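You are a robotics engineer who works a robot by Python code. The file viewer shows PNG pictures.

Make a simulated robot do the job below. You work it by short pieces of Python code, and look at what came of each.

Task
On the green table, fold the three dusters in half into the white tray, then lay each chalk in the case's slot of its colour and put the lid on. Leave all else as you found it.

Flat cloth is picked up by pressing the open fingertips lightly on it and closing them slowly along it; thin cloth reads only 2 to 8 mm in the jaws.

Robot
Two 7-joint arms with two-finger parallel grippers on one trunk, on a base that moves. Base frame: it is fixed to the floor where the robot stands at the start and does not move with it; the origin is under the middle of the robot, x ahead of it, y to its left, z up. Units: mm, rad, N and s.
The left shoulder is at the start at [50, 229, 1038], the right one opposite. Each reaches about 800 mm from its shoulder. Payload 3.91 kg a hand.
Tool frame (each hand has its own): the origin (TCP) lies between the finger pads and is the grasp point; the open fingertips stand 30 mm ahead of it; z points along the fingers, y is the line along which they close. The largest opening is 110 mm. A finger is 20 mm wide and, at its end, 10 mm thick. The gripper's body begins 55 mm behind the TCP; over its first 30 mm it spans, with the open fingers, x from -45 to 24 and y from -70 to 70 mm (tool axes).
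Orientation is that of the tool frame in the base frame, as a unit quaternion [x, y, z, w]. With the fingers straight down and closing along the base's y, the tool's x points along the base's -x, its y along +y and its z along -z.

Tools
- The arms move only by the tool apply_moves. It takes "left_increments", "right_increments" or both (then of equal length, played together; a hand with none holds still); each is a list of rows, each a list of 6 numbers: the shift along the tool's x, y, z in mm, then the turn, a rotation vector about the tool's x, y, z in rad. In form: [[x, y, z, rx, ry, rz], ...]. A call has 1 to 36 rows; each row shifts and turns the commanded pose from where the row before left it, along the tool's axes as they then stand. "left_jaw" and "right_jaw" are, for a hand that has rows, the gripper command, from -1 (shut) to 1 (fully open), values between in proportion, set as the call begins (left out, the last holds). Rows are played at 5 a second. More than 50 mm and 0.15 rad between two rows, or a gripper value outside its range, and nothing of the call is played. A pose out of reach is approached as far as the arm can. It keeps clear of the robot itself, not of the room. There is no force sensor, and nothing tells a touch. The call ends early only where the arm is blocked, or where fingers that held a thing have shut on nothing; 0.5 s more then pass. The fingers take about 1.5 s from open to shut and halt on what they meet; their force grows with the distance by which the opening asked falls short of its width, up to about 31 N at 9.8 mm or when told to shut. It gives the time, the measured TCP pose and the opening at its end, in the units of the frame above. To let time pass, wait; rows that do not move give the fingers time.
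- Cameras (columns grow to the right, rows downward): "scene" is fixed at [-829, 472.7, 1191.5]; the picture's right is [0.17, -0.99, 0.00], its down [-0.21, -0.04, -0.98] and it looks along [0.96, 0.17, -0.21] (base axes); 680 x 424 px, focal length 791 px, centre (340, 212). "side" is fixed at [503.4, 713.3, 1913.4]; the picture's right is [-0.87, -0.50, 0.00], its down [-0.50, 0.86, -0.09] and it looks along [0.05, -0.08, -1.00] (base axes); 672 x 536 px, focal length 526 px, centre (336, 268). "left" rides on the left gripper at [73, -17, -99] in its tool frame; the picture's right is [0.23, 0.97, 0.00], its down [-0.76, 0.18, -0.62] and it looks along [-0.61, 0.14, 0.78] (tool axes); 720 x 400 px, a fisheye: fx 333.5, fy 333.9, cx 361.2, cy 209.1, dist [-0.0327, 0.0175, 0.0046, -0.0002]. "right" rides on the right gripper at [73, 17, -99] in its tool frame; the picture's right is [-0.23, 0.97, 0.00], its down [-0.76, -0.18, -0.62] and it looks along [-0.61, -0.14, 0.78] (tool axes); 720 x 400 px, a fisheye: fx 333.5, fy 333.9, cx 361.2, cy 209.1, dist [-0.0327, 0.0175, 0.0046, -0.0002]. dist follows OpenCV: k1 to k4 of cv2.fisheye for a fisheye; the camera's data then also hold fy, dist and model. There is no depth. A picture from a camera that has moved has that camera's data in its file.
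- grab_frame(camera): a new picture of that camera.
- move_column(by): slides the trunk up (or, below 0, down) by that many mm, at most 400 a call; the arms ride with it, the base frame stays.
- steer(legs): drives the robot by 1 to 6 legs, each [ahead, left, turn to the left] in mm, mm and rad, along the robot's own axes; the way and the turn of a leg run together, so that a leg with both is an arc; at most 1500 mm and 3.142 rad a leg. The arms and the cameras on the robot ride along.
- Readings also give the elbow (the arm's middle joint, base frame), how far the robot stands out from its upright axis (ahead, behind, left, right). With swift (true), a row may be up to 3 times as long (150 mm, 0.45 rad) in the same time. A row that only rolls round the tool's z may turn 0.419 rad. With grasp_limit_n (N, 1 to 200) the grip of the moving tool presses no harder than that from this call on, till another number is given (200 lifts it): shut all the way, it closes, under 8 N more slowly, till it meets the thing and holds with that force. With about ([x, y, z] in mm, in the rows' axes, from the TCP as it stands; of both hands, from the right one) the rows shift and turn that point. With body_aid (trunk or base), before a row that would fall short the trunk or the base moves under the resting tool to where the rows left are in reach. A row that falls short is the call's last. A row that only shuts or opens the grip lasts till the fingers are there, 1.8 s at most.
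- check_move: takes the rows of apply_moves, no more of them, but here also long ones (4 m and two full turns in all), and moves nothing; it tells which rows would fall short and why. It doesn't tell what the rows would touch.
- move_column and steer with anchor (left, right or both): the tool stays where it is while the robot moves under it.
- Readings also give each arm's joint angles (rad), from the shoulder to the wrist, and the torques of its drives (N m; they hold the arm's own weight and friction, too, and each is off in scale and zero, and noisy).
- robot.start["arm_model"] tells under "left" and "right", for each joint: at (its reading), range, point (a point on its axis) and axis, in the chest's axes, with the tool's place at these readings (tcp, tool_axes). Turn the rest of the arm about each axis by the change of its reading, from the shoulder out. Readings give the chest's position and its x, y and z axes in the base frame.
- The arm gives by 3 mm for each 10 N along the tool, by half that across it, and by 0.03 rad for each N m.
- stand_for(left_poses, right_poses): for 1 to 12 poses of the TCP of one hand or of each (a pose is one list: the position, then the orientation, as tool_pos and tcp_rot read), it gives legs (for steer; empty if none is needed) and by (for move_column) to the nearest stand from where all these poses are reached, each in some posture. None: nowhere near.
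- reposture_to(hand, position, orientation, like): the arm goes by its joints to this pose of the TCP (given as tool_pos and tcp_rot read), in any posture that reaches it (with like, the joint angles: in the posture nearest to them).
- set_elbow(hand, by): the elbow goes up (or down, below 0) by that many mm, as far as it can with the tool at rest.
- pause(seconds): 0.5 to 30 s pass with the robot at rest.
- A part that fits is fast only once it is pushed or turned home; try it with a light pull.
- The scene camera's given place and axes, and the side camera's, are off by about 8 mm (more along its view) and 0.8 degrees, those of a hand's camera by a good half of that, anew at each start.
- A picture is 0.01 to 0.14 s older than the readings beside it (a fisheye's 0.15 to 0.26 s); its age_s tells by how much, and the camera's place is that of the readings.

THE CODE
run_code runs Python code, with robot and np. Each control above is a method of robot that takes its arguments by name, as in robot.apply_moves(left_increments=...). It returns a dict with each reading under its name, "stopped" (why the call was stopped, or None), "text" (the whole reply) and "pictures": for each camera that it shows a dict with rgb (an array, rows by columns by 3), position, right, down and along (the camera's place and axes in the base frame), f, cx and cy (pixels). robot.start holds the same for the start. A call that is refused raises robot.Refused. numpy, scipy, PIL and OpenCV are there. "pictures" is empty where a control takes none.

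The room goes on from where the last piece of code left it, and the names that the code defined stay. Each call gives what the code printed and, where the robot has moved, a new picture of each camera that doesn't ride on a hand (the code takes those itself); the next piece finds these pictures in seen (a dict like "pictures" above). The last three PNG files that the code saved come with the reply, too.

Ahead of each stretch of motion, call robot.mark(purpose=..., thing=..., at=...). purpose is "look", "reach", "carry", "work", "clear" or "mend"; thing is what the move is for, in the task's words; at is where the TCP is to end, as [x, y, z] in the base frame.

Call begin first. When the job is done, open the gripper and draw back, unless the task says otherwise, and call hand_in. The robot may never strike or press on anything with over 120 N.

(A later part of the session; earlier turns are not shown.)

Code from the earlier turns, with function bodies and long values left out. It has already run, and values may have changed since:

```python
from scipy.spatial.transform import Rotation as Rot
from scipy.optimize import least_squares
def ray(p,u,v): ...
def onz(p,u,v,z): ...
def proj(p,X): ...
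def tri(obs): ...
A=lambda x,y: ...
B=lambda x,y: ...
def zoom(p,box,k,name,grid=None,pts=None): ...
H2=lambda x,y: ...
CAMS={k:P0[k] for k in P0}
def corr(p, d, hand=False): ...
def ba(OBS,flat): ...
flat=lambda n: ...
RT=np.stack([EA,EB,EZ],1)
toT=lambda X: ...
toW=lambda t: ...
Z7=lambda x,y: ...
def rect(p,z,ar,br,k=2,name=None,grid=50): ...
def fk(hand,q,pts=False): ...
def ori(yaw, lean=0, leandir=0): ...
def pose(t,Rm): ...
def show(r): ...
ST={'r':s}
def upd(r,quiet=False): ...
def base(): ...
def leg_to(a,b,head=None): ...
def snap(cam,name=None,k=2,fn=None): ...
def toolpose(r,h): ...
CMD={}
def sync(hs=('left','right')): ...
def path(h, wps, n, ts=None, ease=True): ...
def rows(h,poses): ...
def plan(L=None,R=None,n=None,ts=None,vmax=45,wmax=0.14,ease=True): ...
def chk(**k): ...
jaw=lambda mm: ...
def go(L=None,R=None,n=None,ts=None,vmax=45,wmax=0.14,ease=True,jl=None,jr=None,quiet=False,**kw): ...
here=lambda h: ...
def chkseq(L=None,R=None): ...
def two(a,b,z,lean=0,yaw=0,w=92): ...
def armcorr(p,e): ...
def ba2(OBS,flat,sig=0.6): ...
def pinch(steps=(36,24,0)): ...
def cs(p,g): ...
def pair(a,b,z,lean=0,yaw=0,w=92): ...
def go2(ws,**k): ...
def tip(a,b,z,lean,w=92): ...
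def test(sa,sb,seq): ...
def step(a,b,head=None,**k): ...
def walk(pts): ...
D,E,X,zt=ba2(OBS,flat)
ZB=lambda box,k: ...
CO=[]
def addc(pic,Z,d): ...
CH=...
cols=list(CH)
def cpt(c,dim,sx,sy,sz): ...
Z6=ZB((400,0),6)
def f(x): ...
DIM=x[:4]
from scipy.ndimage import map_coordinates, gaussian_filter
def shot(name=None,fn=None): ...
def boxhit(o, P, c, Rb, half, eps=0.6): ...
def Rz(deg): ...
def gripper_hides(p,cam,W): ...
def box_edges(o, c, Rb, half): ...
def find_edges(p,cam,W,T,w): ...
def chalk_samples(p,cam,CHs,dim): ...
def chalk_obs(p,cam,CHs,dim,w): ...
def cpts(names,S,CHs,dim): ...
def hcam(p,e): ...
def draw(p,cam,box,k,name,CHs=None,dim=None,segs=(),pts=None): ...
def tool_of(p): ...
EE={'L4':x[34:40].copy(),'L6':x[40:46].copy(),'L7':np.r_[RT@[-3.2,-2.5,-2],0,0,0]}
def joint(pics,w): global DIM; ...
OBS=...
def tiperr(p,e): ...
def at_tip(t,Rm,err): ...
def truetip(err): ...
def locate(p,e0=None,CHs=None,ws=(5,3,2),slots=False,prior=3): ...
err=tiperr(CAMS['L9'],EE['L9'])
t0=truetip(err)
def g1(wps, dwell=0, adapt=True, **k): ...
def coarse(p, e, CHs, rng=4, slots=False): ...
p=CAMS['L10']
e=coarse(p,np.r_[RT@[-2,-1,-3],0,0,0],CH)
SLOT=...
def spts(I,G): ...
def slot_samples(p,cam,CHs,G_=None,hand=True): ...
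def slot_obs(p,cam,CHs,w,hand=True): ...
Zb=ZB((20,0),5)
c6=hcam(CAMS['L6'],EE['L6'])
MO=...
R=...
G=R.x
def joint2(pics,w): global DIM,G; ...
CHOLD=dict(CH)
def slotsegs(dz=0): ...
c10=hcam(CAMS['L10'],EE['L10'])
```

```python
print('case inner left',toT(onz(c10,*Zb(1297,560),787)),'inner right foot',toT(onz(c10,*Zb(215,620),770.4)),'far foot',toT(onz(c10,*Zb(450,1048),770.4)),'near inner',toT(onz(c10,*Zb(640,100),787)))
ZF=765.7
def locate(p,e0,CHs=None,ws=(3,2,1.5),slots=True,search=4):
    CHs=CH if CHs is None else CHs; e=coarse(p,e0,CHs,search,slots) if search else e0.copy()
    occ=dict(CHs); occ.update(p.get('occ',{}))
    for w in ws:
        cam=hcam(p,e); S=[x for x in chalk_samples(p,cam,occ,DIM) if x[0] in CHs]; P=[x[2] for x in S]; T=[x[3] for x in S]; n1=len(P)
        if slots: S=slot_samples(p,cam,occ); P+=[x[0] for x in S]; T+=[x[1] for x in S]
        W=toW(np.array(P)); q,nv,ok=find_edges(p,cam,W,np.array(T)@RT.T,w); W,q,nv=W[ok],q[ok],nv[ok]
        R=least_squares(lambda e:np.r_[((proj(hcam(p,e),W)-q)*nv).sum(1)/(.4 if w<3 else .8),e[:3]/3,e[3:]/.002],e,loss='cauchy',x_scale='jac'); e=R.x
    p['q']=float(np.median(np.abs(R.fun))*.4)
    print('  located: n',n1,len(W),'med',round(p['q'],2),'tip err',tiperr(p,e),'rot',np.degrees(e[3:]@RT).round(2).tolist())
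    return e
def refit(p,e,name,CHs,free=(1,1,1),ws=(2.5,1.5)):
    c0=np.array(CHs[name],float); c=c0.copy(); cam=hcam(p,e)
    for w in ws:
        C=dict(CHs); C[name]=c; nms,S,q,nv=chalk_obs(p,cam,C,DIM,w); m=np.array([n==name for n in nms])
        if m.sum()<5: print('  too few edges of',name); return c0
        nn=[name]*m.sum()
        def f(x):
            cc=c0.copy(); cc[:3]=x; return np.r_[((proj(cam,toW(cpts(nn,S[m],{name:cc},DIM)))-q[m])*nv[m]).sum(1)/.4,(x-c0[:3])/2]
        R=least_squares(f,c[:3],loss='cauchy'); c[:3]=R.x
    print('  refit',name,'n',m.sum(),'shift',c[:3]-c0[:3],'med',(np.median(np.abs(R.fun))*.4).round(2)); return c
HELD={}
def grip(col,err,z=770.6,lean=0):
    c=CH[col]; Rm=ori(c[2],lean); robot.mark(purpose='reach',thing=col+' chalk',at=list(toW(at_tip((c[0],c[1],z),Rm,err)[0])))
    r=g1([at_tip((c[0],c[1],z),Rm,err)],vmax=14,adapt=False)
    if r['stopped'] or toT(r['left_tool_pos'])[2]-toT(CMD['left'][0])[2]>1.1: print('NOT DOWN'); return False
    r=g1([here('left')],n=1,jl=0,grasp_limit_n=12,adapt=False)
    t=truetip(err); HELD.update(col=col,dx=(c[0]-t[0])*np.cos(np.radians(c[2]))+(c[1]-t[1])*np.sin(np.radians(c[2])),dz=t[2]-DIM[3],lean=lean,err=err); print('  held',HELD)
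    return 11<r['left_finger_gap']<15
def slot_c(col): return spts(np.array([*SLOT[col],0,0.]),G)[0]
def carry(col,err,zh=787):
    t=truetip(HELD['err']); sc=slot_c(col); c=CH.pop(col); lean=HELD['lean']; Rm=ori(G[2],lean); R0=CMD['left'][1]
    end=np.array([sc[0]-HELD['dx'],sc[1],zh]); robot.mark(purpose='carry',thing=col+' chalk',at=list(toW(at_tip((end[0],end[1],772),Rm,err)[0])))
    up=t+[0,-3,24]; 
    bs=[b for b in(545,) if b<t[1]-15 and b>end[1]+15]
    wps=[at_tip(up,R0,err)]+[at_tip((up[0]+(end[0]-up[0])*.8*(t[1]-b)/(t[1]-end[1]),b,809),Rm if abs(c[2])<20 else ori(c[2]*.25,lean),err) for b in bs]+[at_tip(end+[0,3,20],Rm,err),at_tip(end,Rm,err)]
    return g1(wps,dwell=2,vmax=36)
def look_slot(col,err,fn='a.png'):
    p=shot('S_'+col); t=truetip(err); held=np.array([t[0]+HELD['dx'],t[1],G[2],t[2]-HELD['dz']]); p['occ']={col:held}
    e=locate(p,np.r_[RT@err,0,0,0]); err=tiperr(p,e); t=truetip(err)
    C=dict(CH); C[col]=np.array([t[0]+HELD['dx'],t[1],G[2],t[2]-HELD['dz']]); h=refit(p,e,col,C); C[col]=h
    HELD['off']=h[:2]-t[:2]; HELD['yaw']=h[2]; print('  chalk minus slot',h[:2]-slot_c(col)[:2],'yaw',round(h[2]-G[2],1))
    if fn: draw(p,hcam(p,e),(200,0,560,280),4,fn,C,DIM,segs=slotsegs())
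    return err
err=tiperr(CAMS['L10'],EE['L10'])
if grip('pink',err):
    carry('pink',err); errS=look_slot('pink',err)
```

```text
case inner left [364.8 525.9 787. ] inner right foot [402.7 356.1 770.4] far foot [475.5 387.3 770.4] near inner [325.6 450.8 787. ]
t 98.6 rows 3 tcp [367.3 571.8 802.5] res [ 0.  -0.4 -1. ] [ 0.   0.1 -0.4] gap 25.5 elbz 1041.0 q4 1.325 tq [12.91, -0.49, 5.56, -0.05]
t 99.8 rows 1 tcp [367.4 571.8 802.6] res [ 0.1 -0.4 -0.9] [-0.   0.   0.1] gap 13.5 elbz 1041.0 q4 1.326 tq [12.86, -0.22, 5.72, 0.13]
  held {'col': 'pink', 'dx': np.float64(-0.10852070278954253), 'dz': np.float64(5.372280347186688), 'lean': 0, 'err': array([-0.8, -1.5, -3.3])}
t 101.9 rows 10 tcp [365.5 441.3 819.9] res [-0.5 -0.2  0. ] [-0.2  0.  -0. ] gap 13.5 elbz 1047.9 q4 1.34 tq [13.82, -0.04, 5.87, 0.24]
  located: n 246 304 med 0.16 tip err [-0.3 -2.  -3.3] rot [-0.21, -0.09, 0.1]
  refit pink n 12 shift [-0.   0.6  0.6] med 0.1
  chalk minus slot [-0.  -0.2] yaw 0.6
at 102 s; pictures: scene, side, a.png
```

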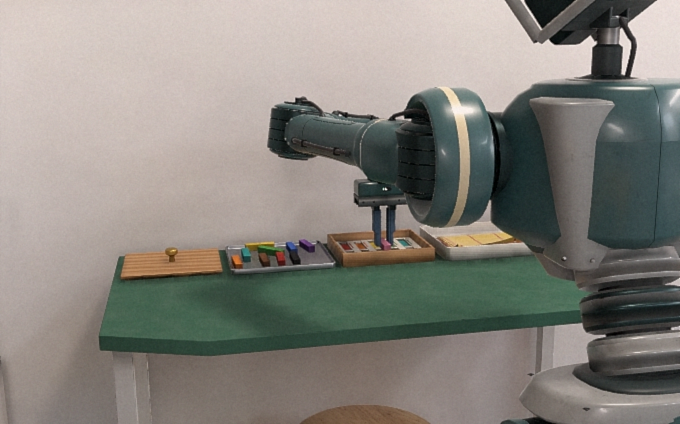

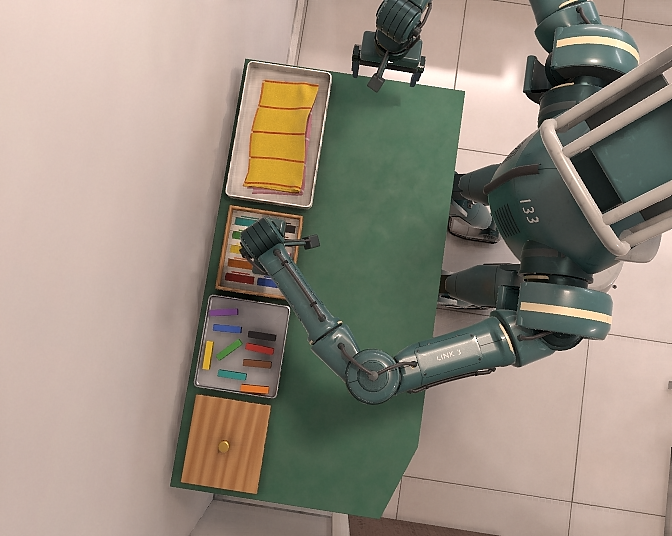

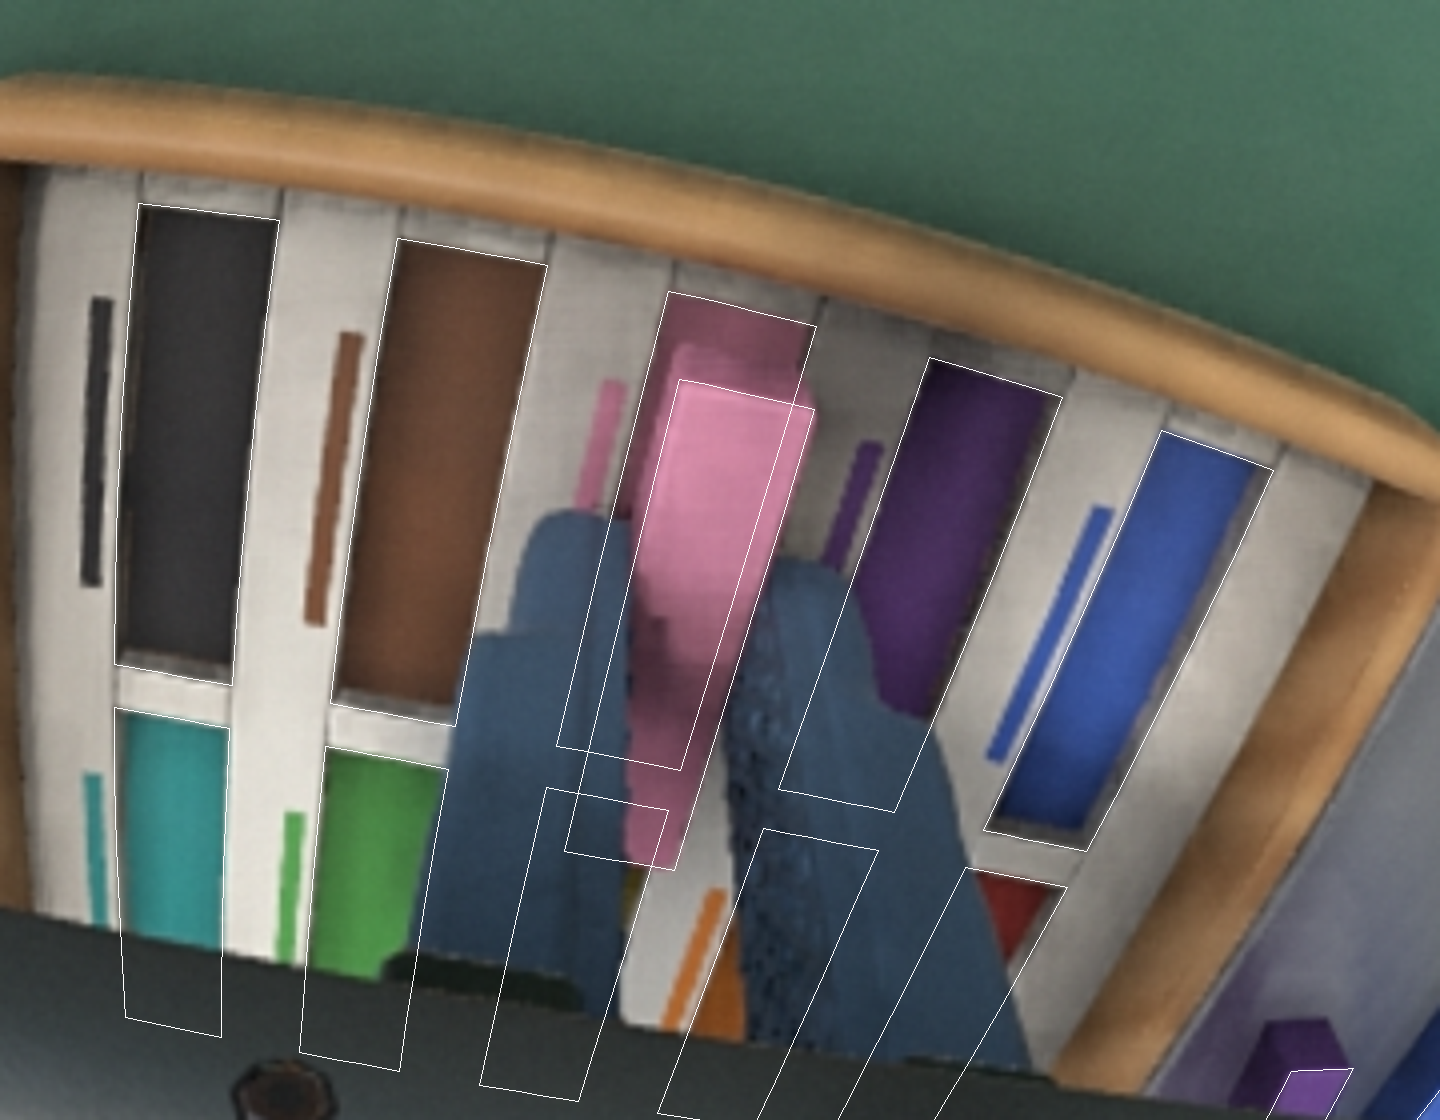

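```python
def set_down(col,err,slack=0.7):
    sc=slot_c(col); dy=np.clip((G[2]-HELD['yaw'])*.5,-2,2); Rm=Rz(dy)@CMD['left'][1]
    tgt=np.r_[sc[:2]-HELD['off'],ZF+HELD['dz']+slack]
    r=g1([at_tip(tgt,Rm,err)],vmax=7,adapt=False); t=truetip(err); print('  chalk bottom above slot floor',round(t[2]-HELD['dz']-ZF,1),'off',t[:2]+HELD['off']-sc[:2])
    if r['stopped'] or t[2]-HELD['dz']-ZF>2.0: print('NOT SEATED'); return False
    robot.mark(purpose='clear',thing=col+' chalk',at=list(toW(at_tip(t+[0,0,28],Rm,err)[0])))
    g1([here('left')],n=1,jl=18,adapt=False); CH[col]=np.array([sc[0],sc[1],G[2],ZF]); return True
def to_next(col,errS,err,lean=0,op=None,zh=795,Rm=None,tgt=None):
    t=truetip(errS); c=CH[col]; R0=CMD['left'][1]; Rm=ori(c[2],lean) if Rm is None else Rm; end=np.array([c[0],c[1],zh]) if tgt is None else np.array(tgt,float)
    robot.mark(purpose='reach',thing=col+' chalk',at=list(toW(at_tip((end[0],end[1],771),Rm,err)[0])))
    up=t+[0,0,20]; f=(545-t[1])/(end[1]-t[1]); mid=np.array([t[0]+(end[0]-t[0])*f,545,806])
    Rmid=R0@Rot.from_rotvec(Rot.from_matrix(R0.T@Rm).as_rotvec()*f).as_matrix()
    return g1([at_tip(up,R0,errS),at_tip(mid,Rmid,err),at_tip(end,Rm,err)],dwell=2,vmax=40,jl=op)
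def look_chalk(col,err,fn='b.png',box=(120,0,600,290)):
    p=shot('C_'+col); e=locate(p,np.r_[RT@err,0,0,0]); CH[col]=refit(p,e,col,CH)
    for k in CH:
        if len(CH[k])>3 and k==LAST: CH[k]=refit(p,e,k,CH); print('  placed',k,'minus slot',CH[k][:2]-slot_c(k)[:2],'yaw',round(CH[k][2]-G[2],1))
    if fn: draw(p,hcam(p,e),box,3,fn,CH,DIM)
    return tiperr(p,e)
if set_down('pink',errS):
    LAST='pink'; to_next('black',errS,err); err=look_chalk('black',err,box=(40,0,560,290))
```

```text
t 102.9 rows 3 tcp [365.4 441.6 804.7] res [-0.1  0.2 -0. ] [-0.2  0.   0.3] gap 13.5 elbz 1041.0 q4 1.335 tq [13.17, -0.06, 5.62, 0.63]
  chalk bottom above slot floor 0.7 off [-0.1  0.1]
t 103.4 rows 1 tcp [365.2 441.5 804.6] res [-0.3  0.1 -0.1] [-0.2  0.   0.3] gap 18.5 elbz 1041.0 q4 1.337 tq [13.67, -0.16, 5.71, 0.1]
t 105.5 rows 10 tcp [366.4 618.8 827.5] res [-0.8  0.7 -0.4] [-0.2 -0.2 -0.2] gap 18.5 elbz 1046.9 q4 1.295 tq [12.71, -1.22, 5.55, 0.36]
  located: n 210 339 med 0.17 tip err [-0.8 -1.2 -3.6] rot [-0.12, -0.06, 0.01]
  refit black n 19 shift [-0.   0.2 -0.2] med 0.22
  refit pink n 28 shift [ 0.3 -0.8 -0.2] med 0.08
  placed pink minus slot [ 0.3 -0.8] yaw -0.2
at 106 s; pictures: scene, side, b.png
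```

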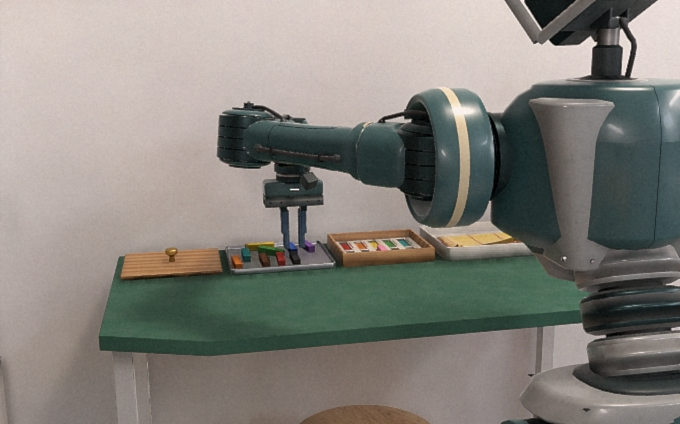

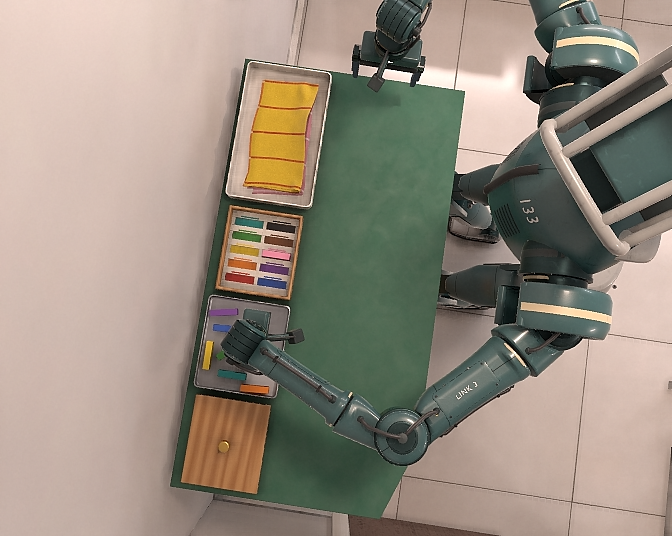

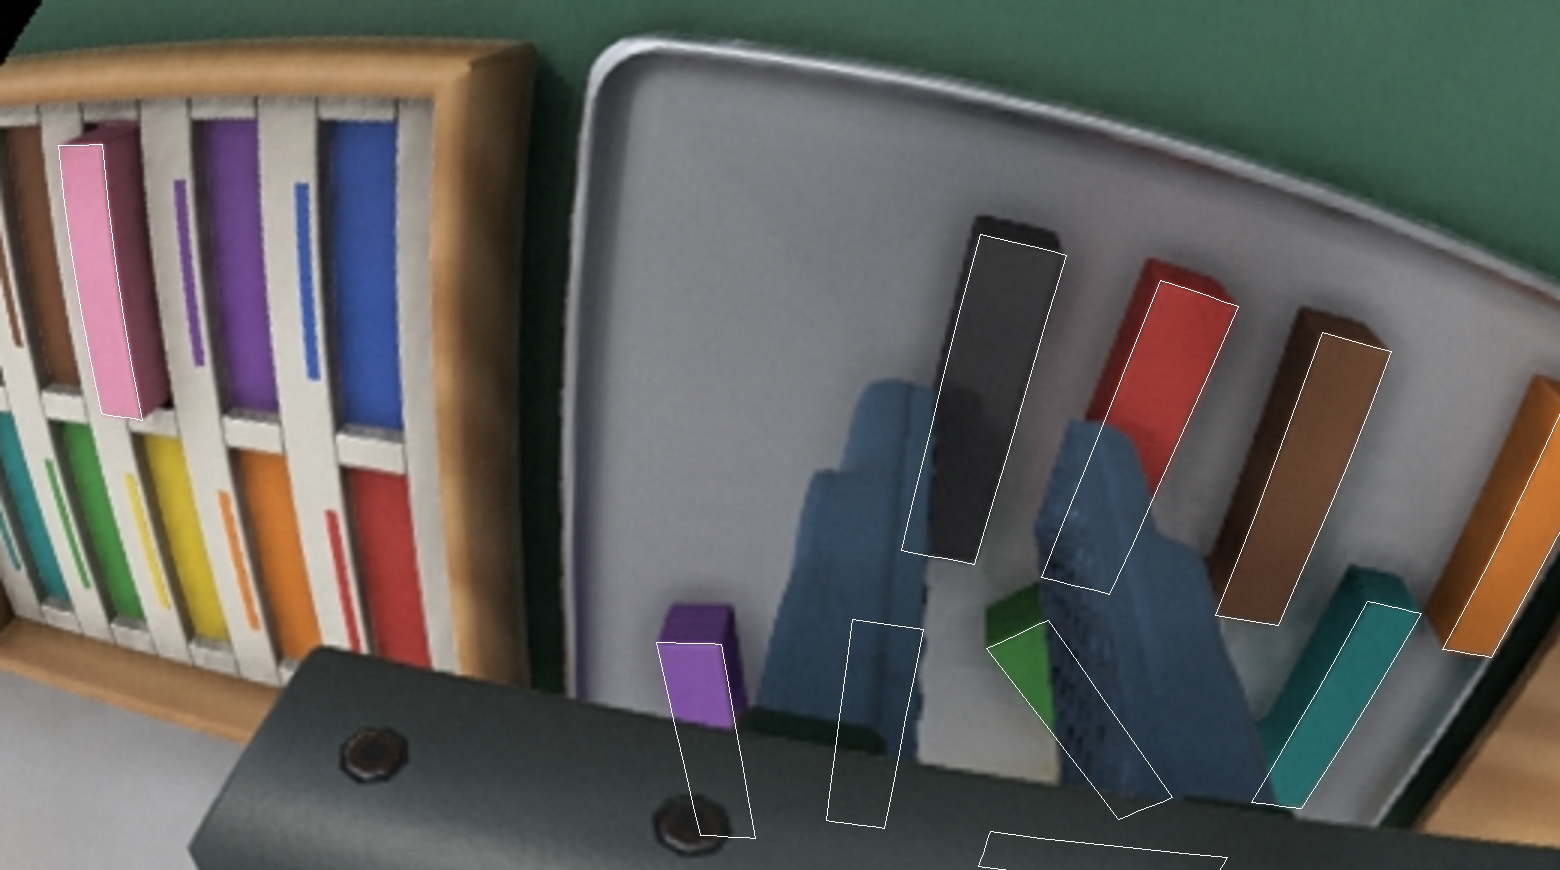

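```python
CH['black']=CH['black']+[0,-.7,0]
if grip('black',err):
    carry('black',errS); errS=look_slot('black',errS)
```

```text
t 106.3 rows 2 tcp [367.5 617.1 803.4] res [ 0.3 -0.2 -0.4] [-0.1 -0.1  0.1] gap 18.5 elbz 1040.3 q4 1.283 tq [12.47, -0.73, 5.89, -0.01]
t 107.9 rows 1 tcp [366.7 616.9 803.4] res [-0.6 -0.4 -0.4] [-0.1 -0.1  0.1] gap 13.5 elbz 1039.9 q4 1.286 tq [12.14, -0.67, 5.63, -0.04]
  held {'col': 'black', 'dx': np.float64(0.5142653257314189), 'dz': np.float64(5.819372282174413), 'lean': 0, 'err': array([-0.8, -1.2, -3.6]), 'off': array([-0.1,  0.6]), 'yaw': np.float64(0.7473081093974272)}
t 110.9 rows 14 tcp [365.5 379.5 819.7] res [ 0.5 -0.7 -0.2] [-0.1  0.1 -0. ] gap 13.3 elbz 1045.9 q4 1.271 tq [13.97, 0.04, 5.7, 0.05]
  located: n 280 332 med 0.17 tip err [-0.6 -2.7 -3.6] rot [-0.19, -0.05, 0.14]
  refit black n 11 shift [-0.7  0.4  0.3] med 0.17
  chalk minus slot [-0.6 -1.1] yaw 0.3
at 111 s; pictures: scene, side, a.png
```

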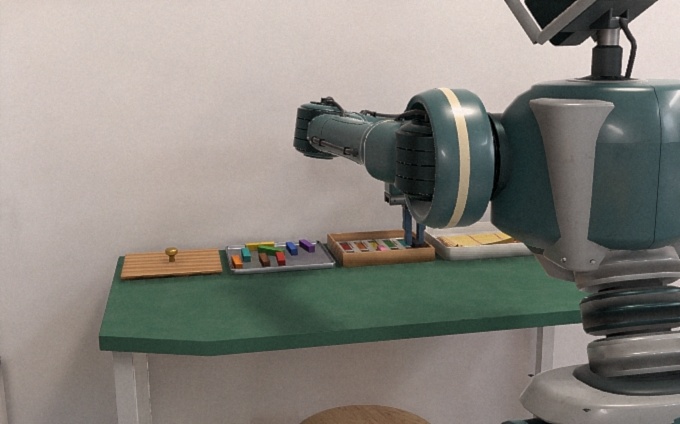

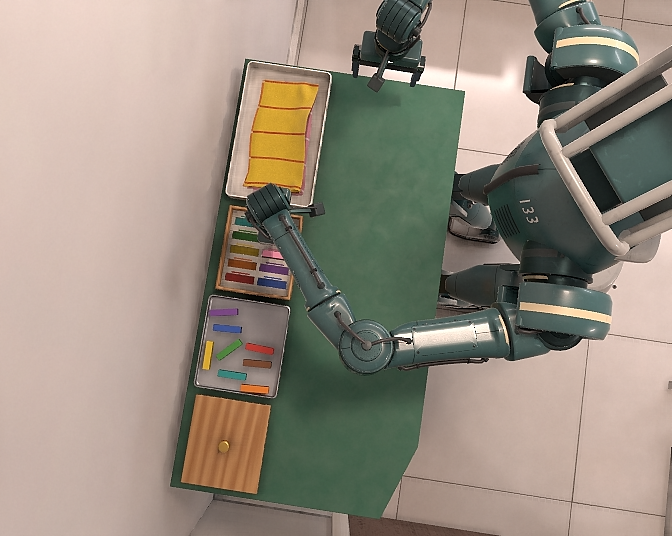

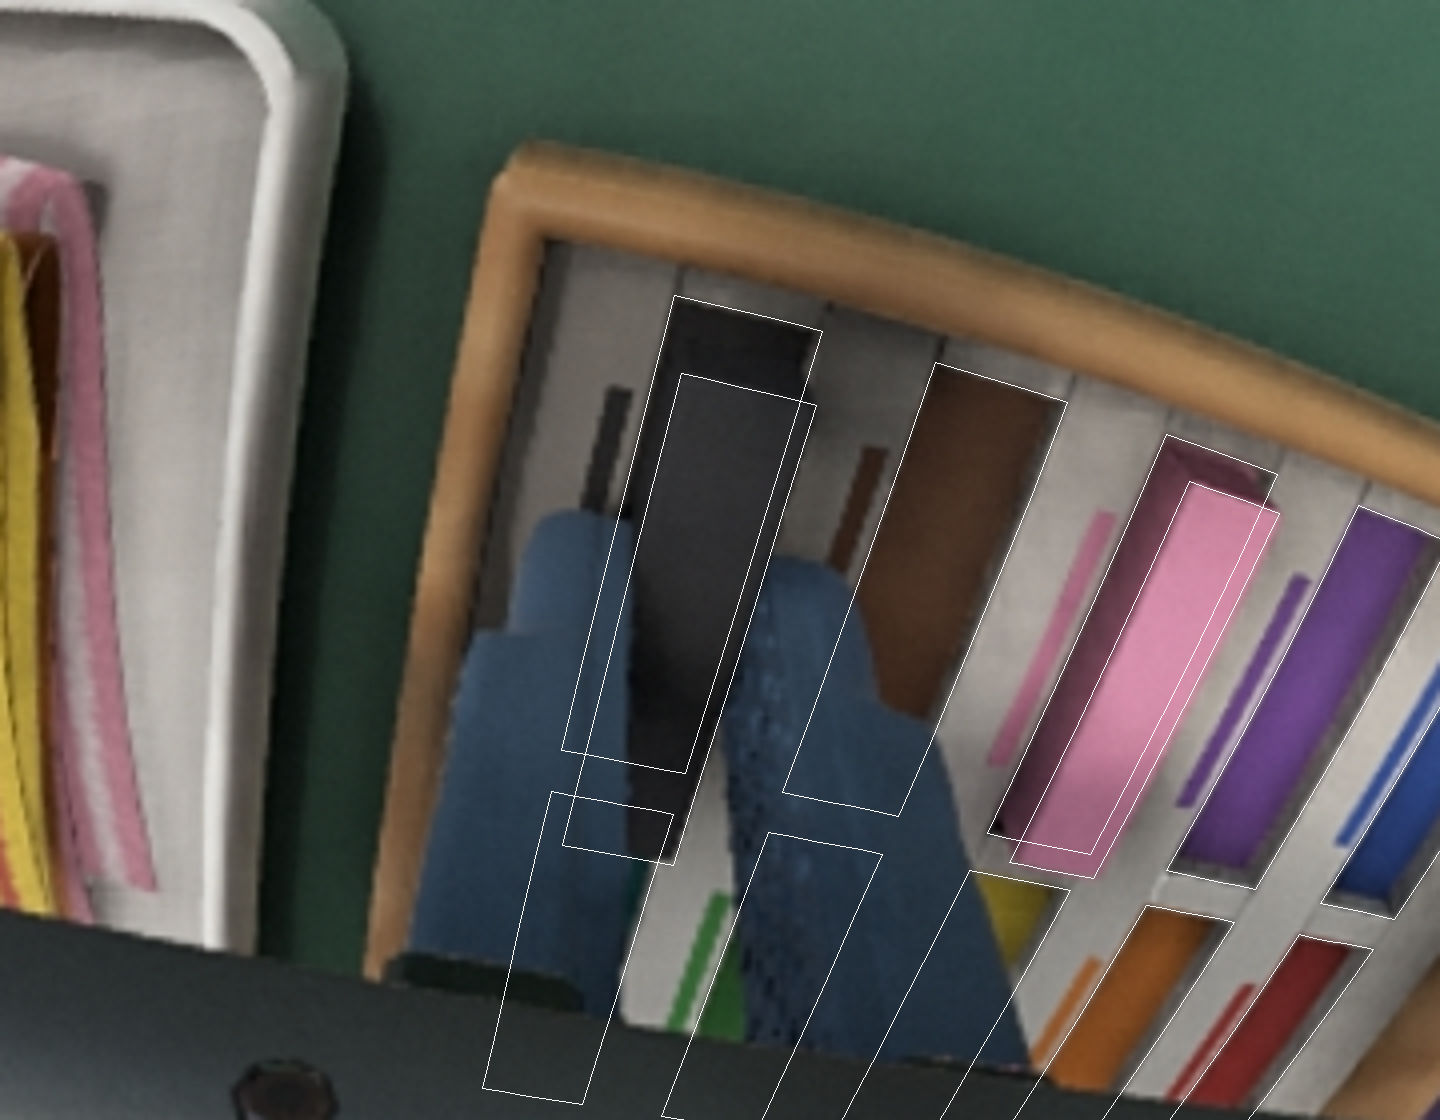

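```python
HELD['off'][1]=0
def fetch(col,op=23,lean=0,z=770.6):
    global err,errS
    r=to_next(col,errS,err,lean=lean,op=op)
    if r['stopped']: return False
    c0=np.array(CH[col]); err=look_chalk(col,err,box=(40,0,600,290))
    if CAMS['C_'+col]['q']>.35 or np.abs(CH[col][:3]-c0[:3]).max()>1.5: print('CHECK'); return False
    if not grip(col,err,z,lean): print('GRIP?'); return False
    r=carry(col,errS)
    if r['stopped']: return False
    errS=look_slot(col,errS); HELD['off'][1]*=.4; return True
if set_down('black',errS):
    LAST='black'; fetch('red')
```

```text
t 111.8 rows 3 tcp [365.4 380.7 805.8] res [-0.7 -0.3  0.4] [0.  0.1 0.1] gap 13.3 elbz 1038.0 q4 1.265 tq [14.29, -0.12, 5.42, 0.32]
  chalk bottom above slot floor 1.1 off [-0.7 -0.3]
t 112.4 rows 1 tcp [366.3 380.5 805.6] res [ 0.3 -0.4  0.2] [0.  0.1 0.1] gap 18.2 elbz 1038.0 q4 1.26 tq [14.07, 0.16, 5.7, 0.39]
t 115.1 rows 13 tcp [367.5 645.6 828.5] res [-0.1  0.4  0.3] [-0.1  0.2  0.3] gap 23.4 elbz 1046.9 q4 1.244 tq [12.74, -0.65, 5.4, 0.33]
  located: n 193 296 med 0.14 tip err [-1.  -1.5 -3.7] rot [-0.11, -0.02, 0.02]
  refit red n 21 shift [0.1 0.1 0.4] med 0.13
  refit black n 5 shift [ 0.2 -0.4 -0.2] med 0.05
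  placed black minus slot [ 0.2 -0.4] yaw -0.2
t 115.9 rows 2 tcp [367.4 645.4 804.2] res [-0.4 -0.2  0.3] [-0.1  0.2 -0.2] gap 23.4 elbz 1037.0 q4 1.234 tq [12.09, -0.67, 5.58, -0.27]
t 117.2 rows 1 tcp [367.3 645.3 804.3] res [-0.5 -0.2  0.4] [-0.2 -0.1 -0.2] gap 13.5 elbz 1036.9 q4 1.241 tq [12.32, -0.51, 5.68, -0.11]
  held {'col': 'red', 'dx': np.float64(0.4698766207337501), 'dz': np.float64(6.625227883748721), 'lean': 0, 'err': array([-1. , -1.5, -3.7]), 'off': array([-0.2,  0. ]), 'yaw': np.float64(0.37467123168743144)}
t 119.5 rows 11 tcp [435.  503.9 820.2] res [-0.6 -0.6  0. ] [ 0.  0. -0.] gap 13.3 elbz 1040.1 q4 0.888 tq [15.19, 0.14, 4.41, 0.04]
  located: n 294 397 med 0.17 tip err [-1.7 -1.6 -3.8] rot [-0.13, 0.08, 0.11]
  refit red n 14 shift [0.  0.5 0.2] med 0.11
  chalk minus slot [-1.6  1. ] yaw 0.2
at 120 s; pictures: scene, side, b.png, a.png
```

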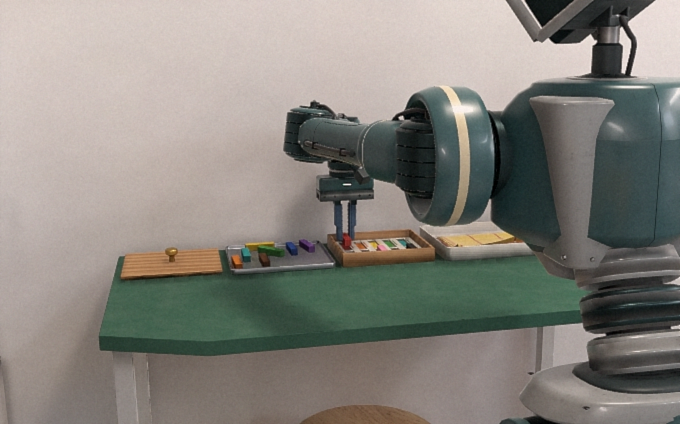

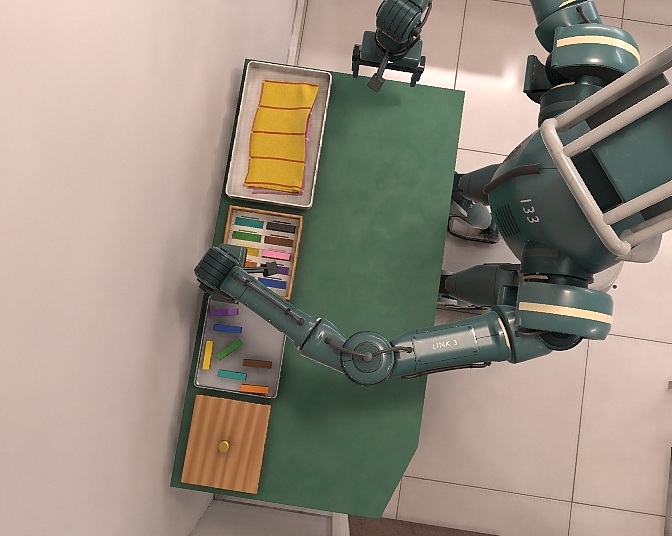

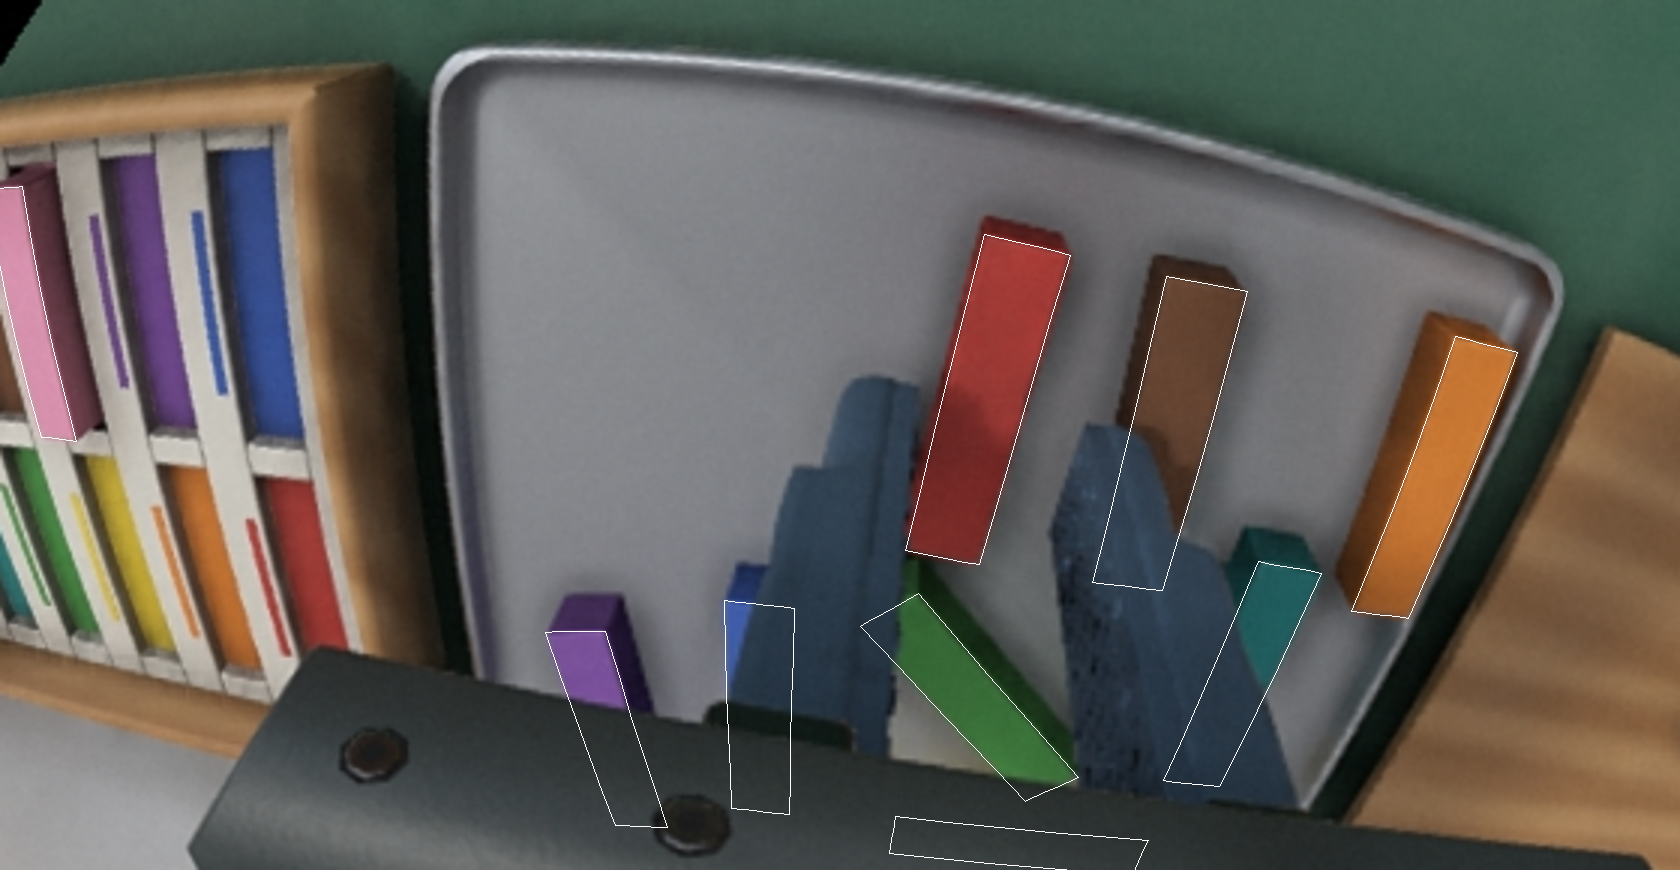

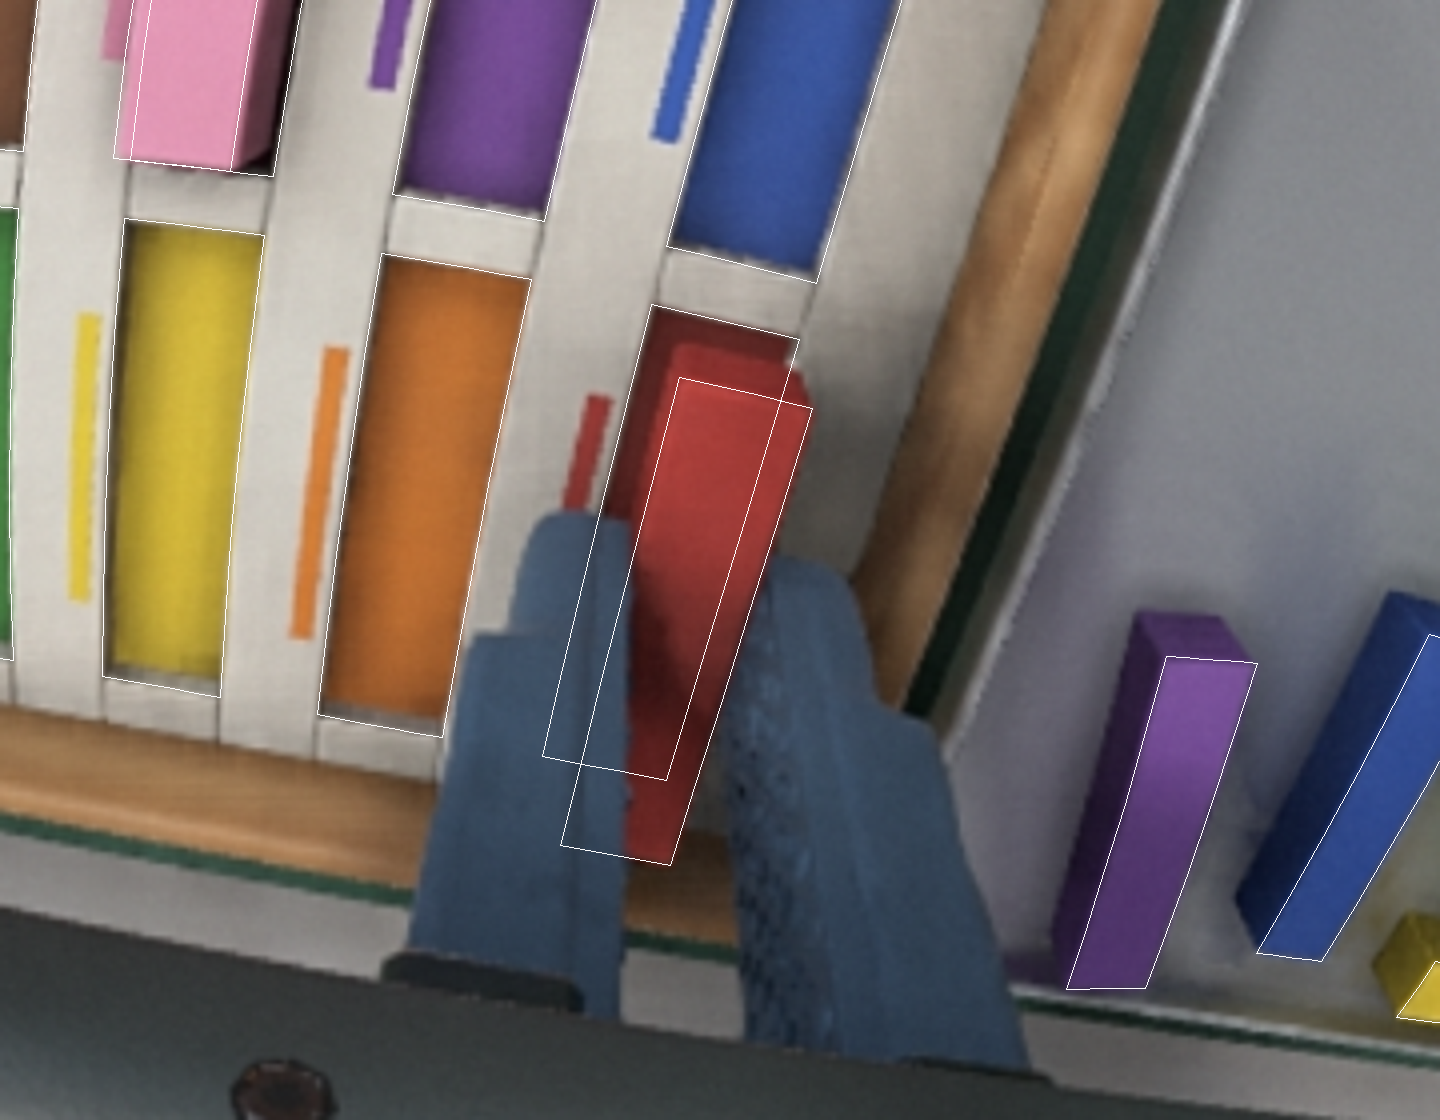

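```python
def to_next(col,errS,err,lean=0,op=None,zh=795,Rm=None,tgt=None):
    t=truetip(errS); c=CH[col]; R0=CMD['left'][1]; Rm=ori(c[2],lean) if Rm is None else Rm; end=np.array([c[0],c[1],zh]) if tgt is None else np.array(tgt,float)
    robot.mark(purpose='reach',thing=col+' chalk',at=list(toW(at_tip((end[0],end[1],771),Rm,err)[0])))
    near=t[1]>485
    up=t+[0,0,36 if near else 24]; f=(550-t[1])/(end[1]-t[1]); mid=np.array([t[0]+(end[0]-t[0])*f,550,812 if near else 807])
    Rmid=R0@Rot.from_rotvec(Rot.from_matrix(R0.T@Rm).as_rotvec()*f).as_matrix()
    return g1([at_tip(up,R0,errS),at_tip(mid,Rmid,err),at_tip(end,Rm,err)],dwell=2,vmax=30 if near else 40,jl=op)
errFar=errS.copy(); errNear=np.array([-0.4,-2.3,-3.4])
def fetch(col,op=21,lean=0,z=770.6):
    global err,errS
    r=to_next(col,errS,err,lean=lean,op=op)
    if r['stopped']: return False
    c0=np.array(CH[col]); err=look_chalk(col,err,box=(40,0,600,290))
    if CAMS['C_'+col]['q']>.35 or np.abs(CH[col][:3]-c0[:3]).max()>1.5: print('CHECK'); return False
    return fetch2(col,z,lean)
def fetch2(col,z=770.6,lean=0):
    global errS
    if not grip(col,err,z,lean): print('GRIP?'); return False
    eg=(errFar if SLOT[col][0]>0 else errNear)+[0,0,0]; eg[1]=-2.1+.28*SLOT[col][1]
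    r=carry(col,eg)
    if r['stopped']: return False
    errS=look_slot(col,eg); HELD['off'][1]*=.4; return True
if set_down('red',errS):
    LAST='red'; fetch('brown')
```

```text
t 120.4 rows 2 tcp [436.7 503.  807.1] res [ 0.1 -0.2  0.6] [ 0.   0.1 -0. ] gap 13.3 elbz 1032.9 q4 0.866 tq [14.9, 0.25, 4.3, 0.18]
  chalk bottom above slot floor 1.3 off [ 0.  -0.2]
t 121.0 rows 1 tcp [436.8 503.1 806.7] res [ 0.1 -0.1  0.2] [0.  0.  0.1] gap 18.2 elbz 1032.9 q4 0.866 tq [14.8, -0.38, 4.35, -0.05]
t 123.7 rows 13 tcp [367.8 678.  827.9] res [ 0.1  0.7 -0.4] [-0.2  0.  -0.1] gap 21.3 elbz 1048.9 q4 1.185 tq [12.43, -1.34, 5.43, -0.2]
  located: n 181 252 med 0.16 tip err [-1.6 -1.8 -2.6] rot [-0.07, -0.03, 0.06]
  refit brown n 20 shift [0.  0.2 0.6] med 0.14
  refit red n 36 shift [ 0.2 -0.4  0.1] med 0.19
  placed red minus slot [ 0.2 -0.4] yaw 0.1
t 124.5 rows 2 tcp [368.2 677.9 803. ] res [-0.1  0.   0.2] [-0.2  0.  -0.2] gap 21.3 elbz 1038.0 q4 1.175 tq [11.96, -0.47, 5.46, 0.34]
t 125.4 rows 1 tcp [368.2 677.7 803.1] res [-0.  -0.1  0.3] [-0.2 -0.1 -0.2] gap 13.3 elbz 1038.0 q4 1.175 tq [12.21, -0.35, 5.22, 0.06]
  held {'col': 'brown', 'dx': np.float64(0.02071367813824871), 'dz': np.float64(6.506579485651969), 'lean': 0, 'err': array([-1.6, -1.8, -2.6]), 'off': array([0.5, 0.2]), 'yaw': np.float64(0.339508762500452)}
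t 128.5 rows 15 tcp [366.2 411.1 819.8] res [ 0.7 -0.4 -0.2] [ 0.2 -0.2  0.1] gap 13.3 elbz 1045.0 q4 1.309 tq [14.13, -0.01, 5.68, 0.37]
  located: n 236 264 med 0.19 tip err [-0.3 -2.2 -3.9] rot [-0.14, 0.01, 0.16]
  refit brown n 11 shift [-0.3  0.6  0.7] med 0.12
  chalk minus slot [0.5 0.5] yaw 0.7
at 129 s; pictures: scene, side, b.png, a.png
```

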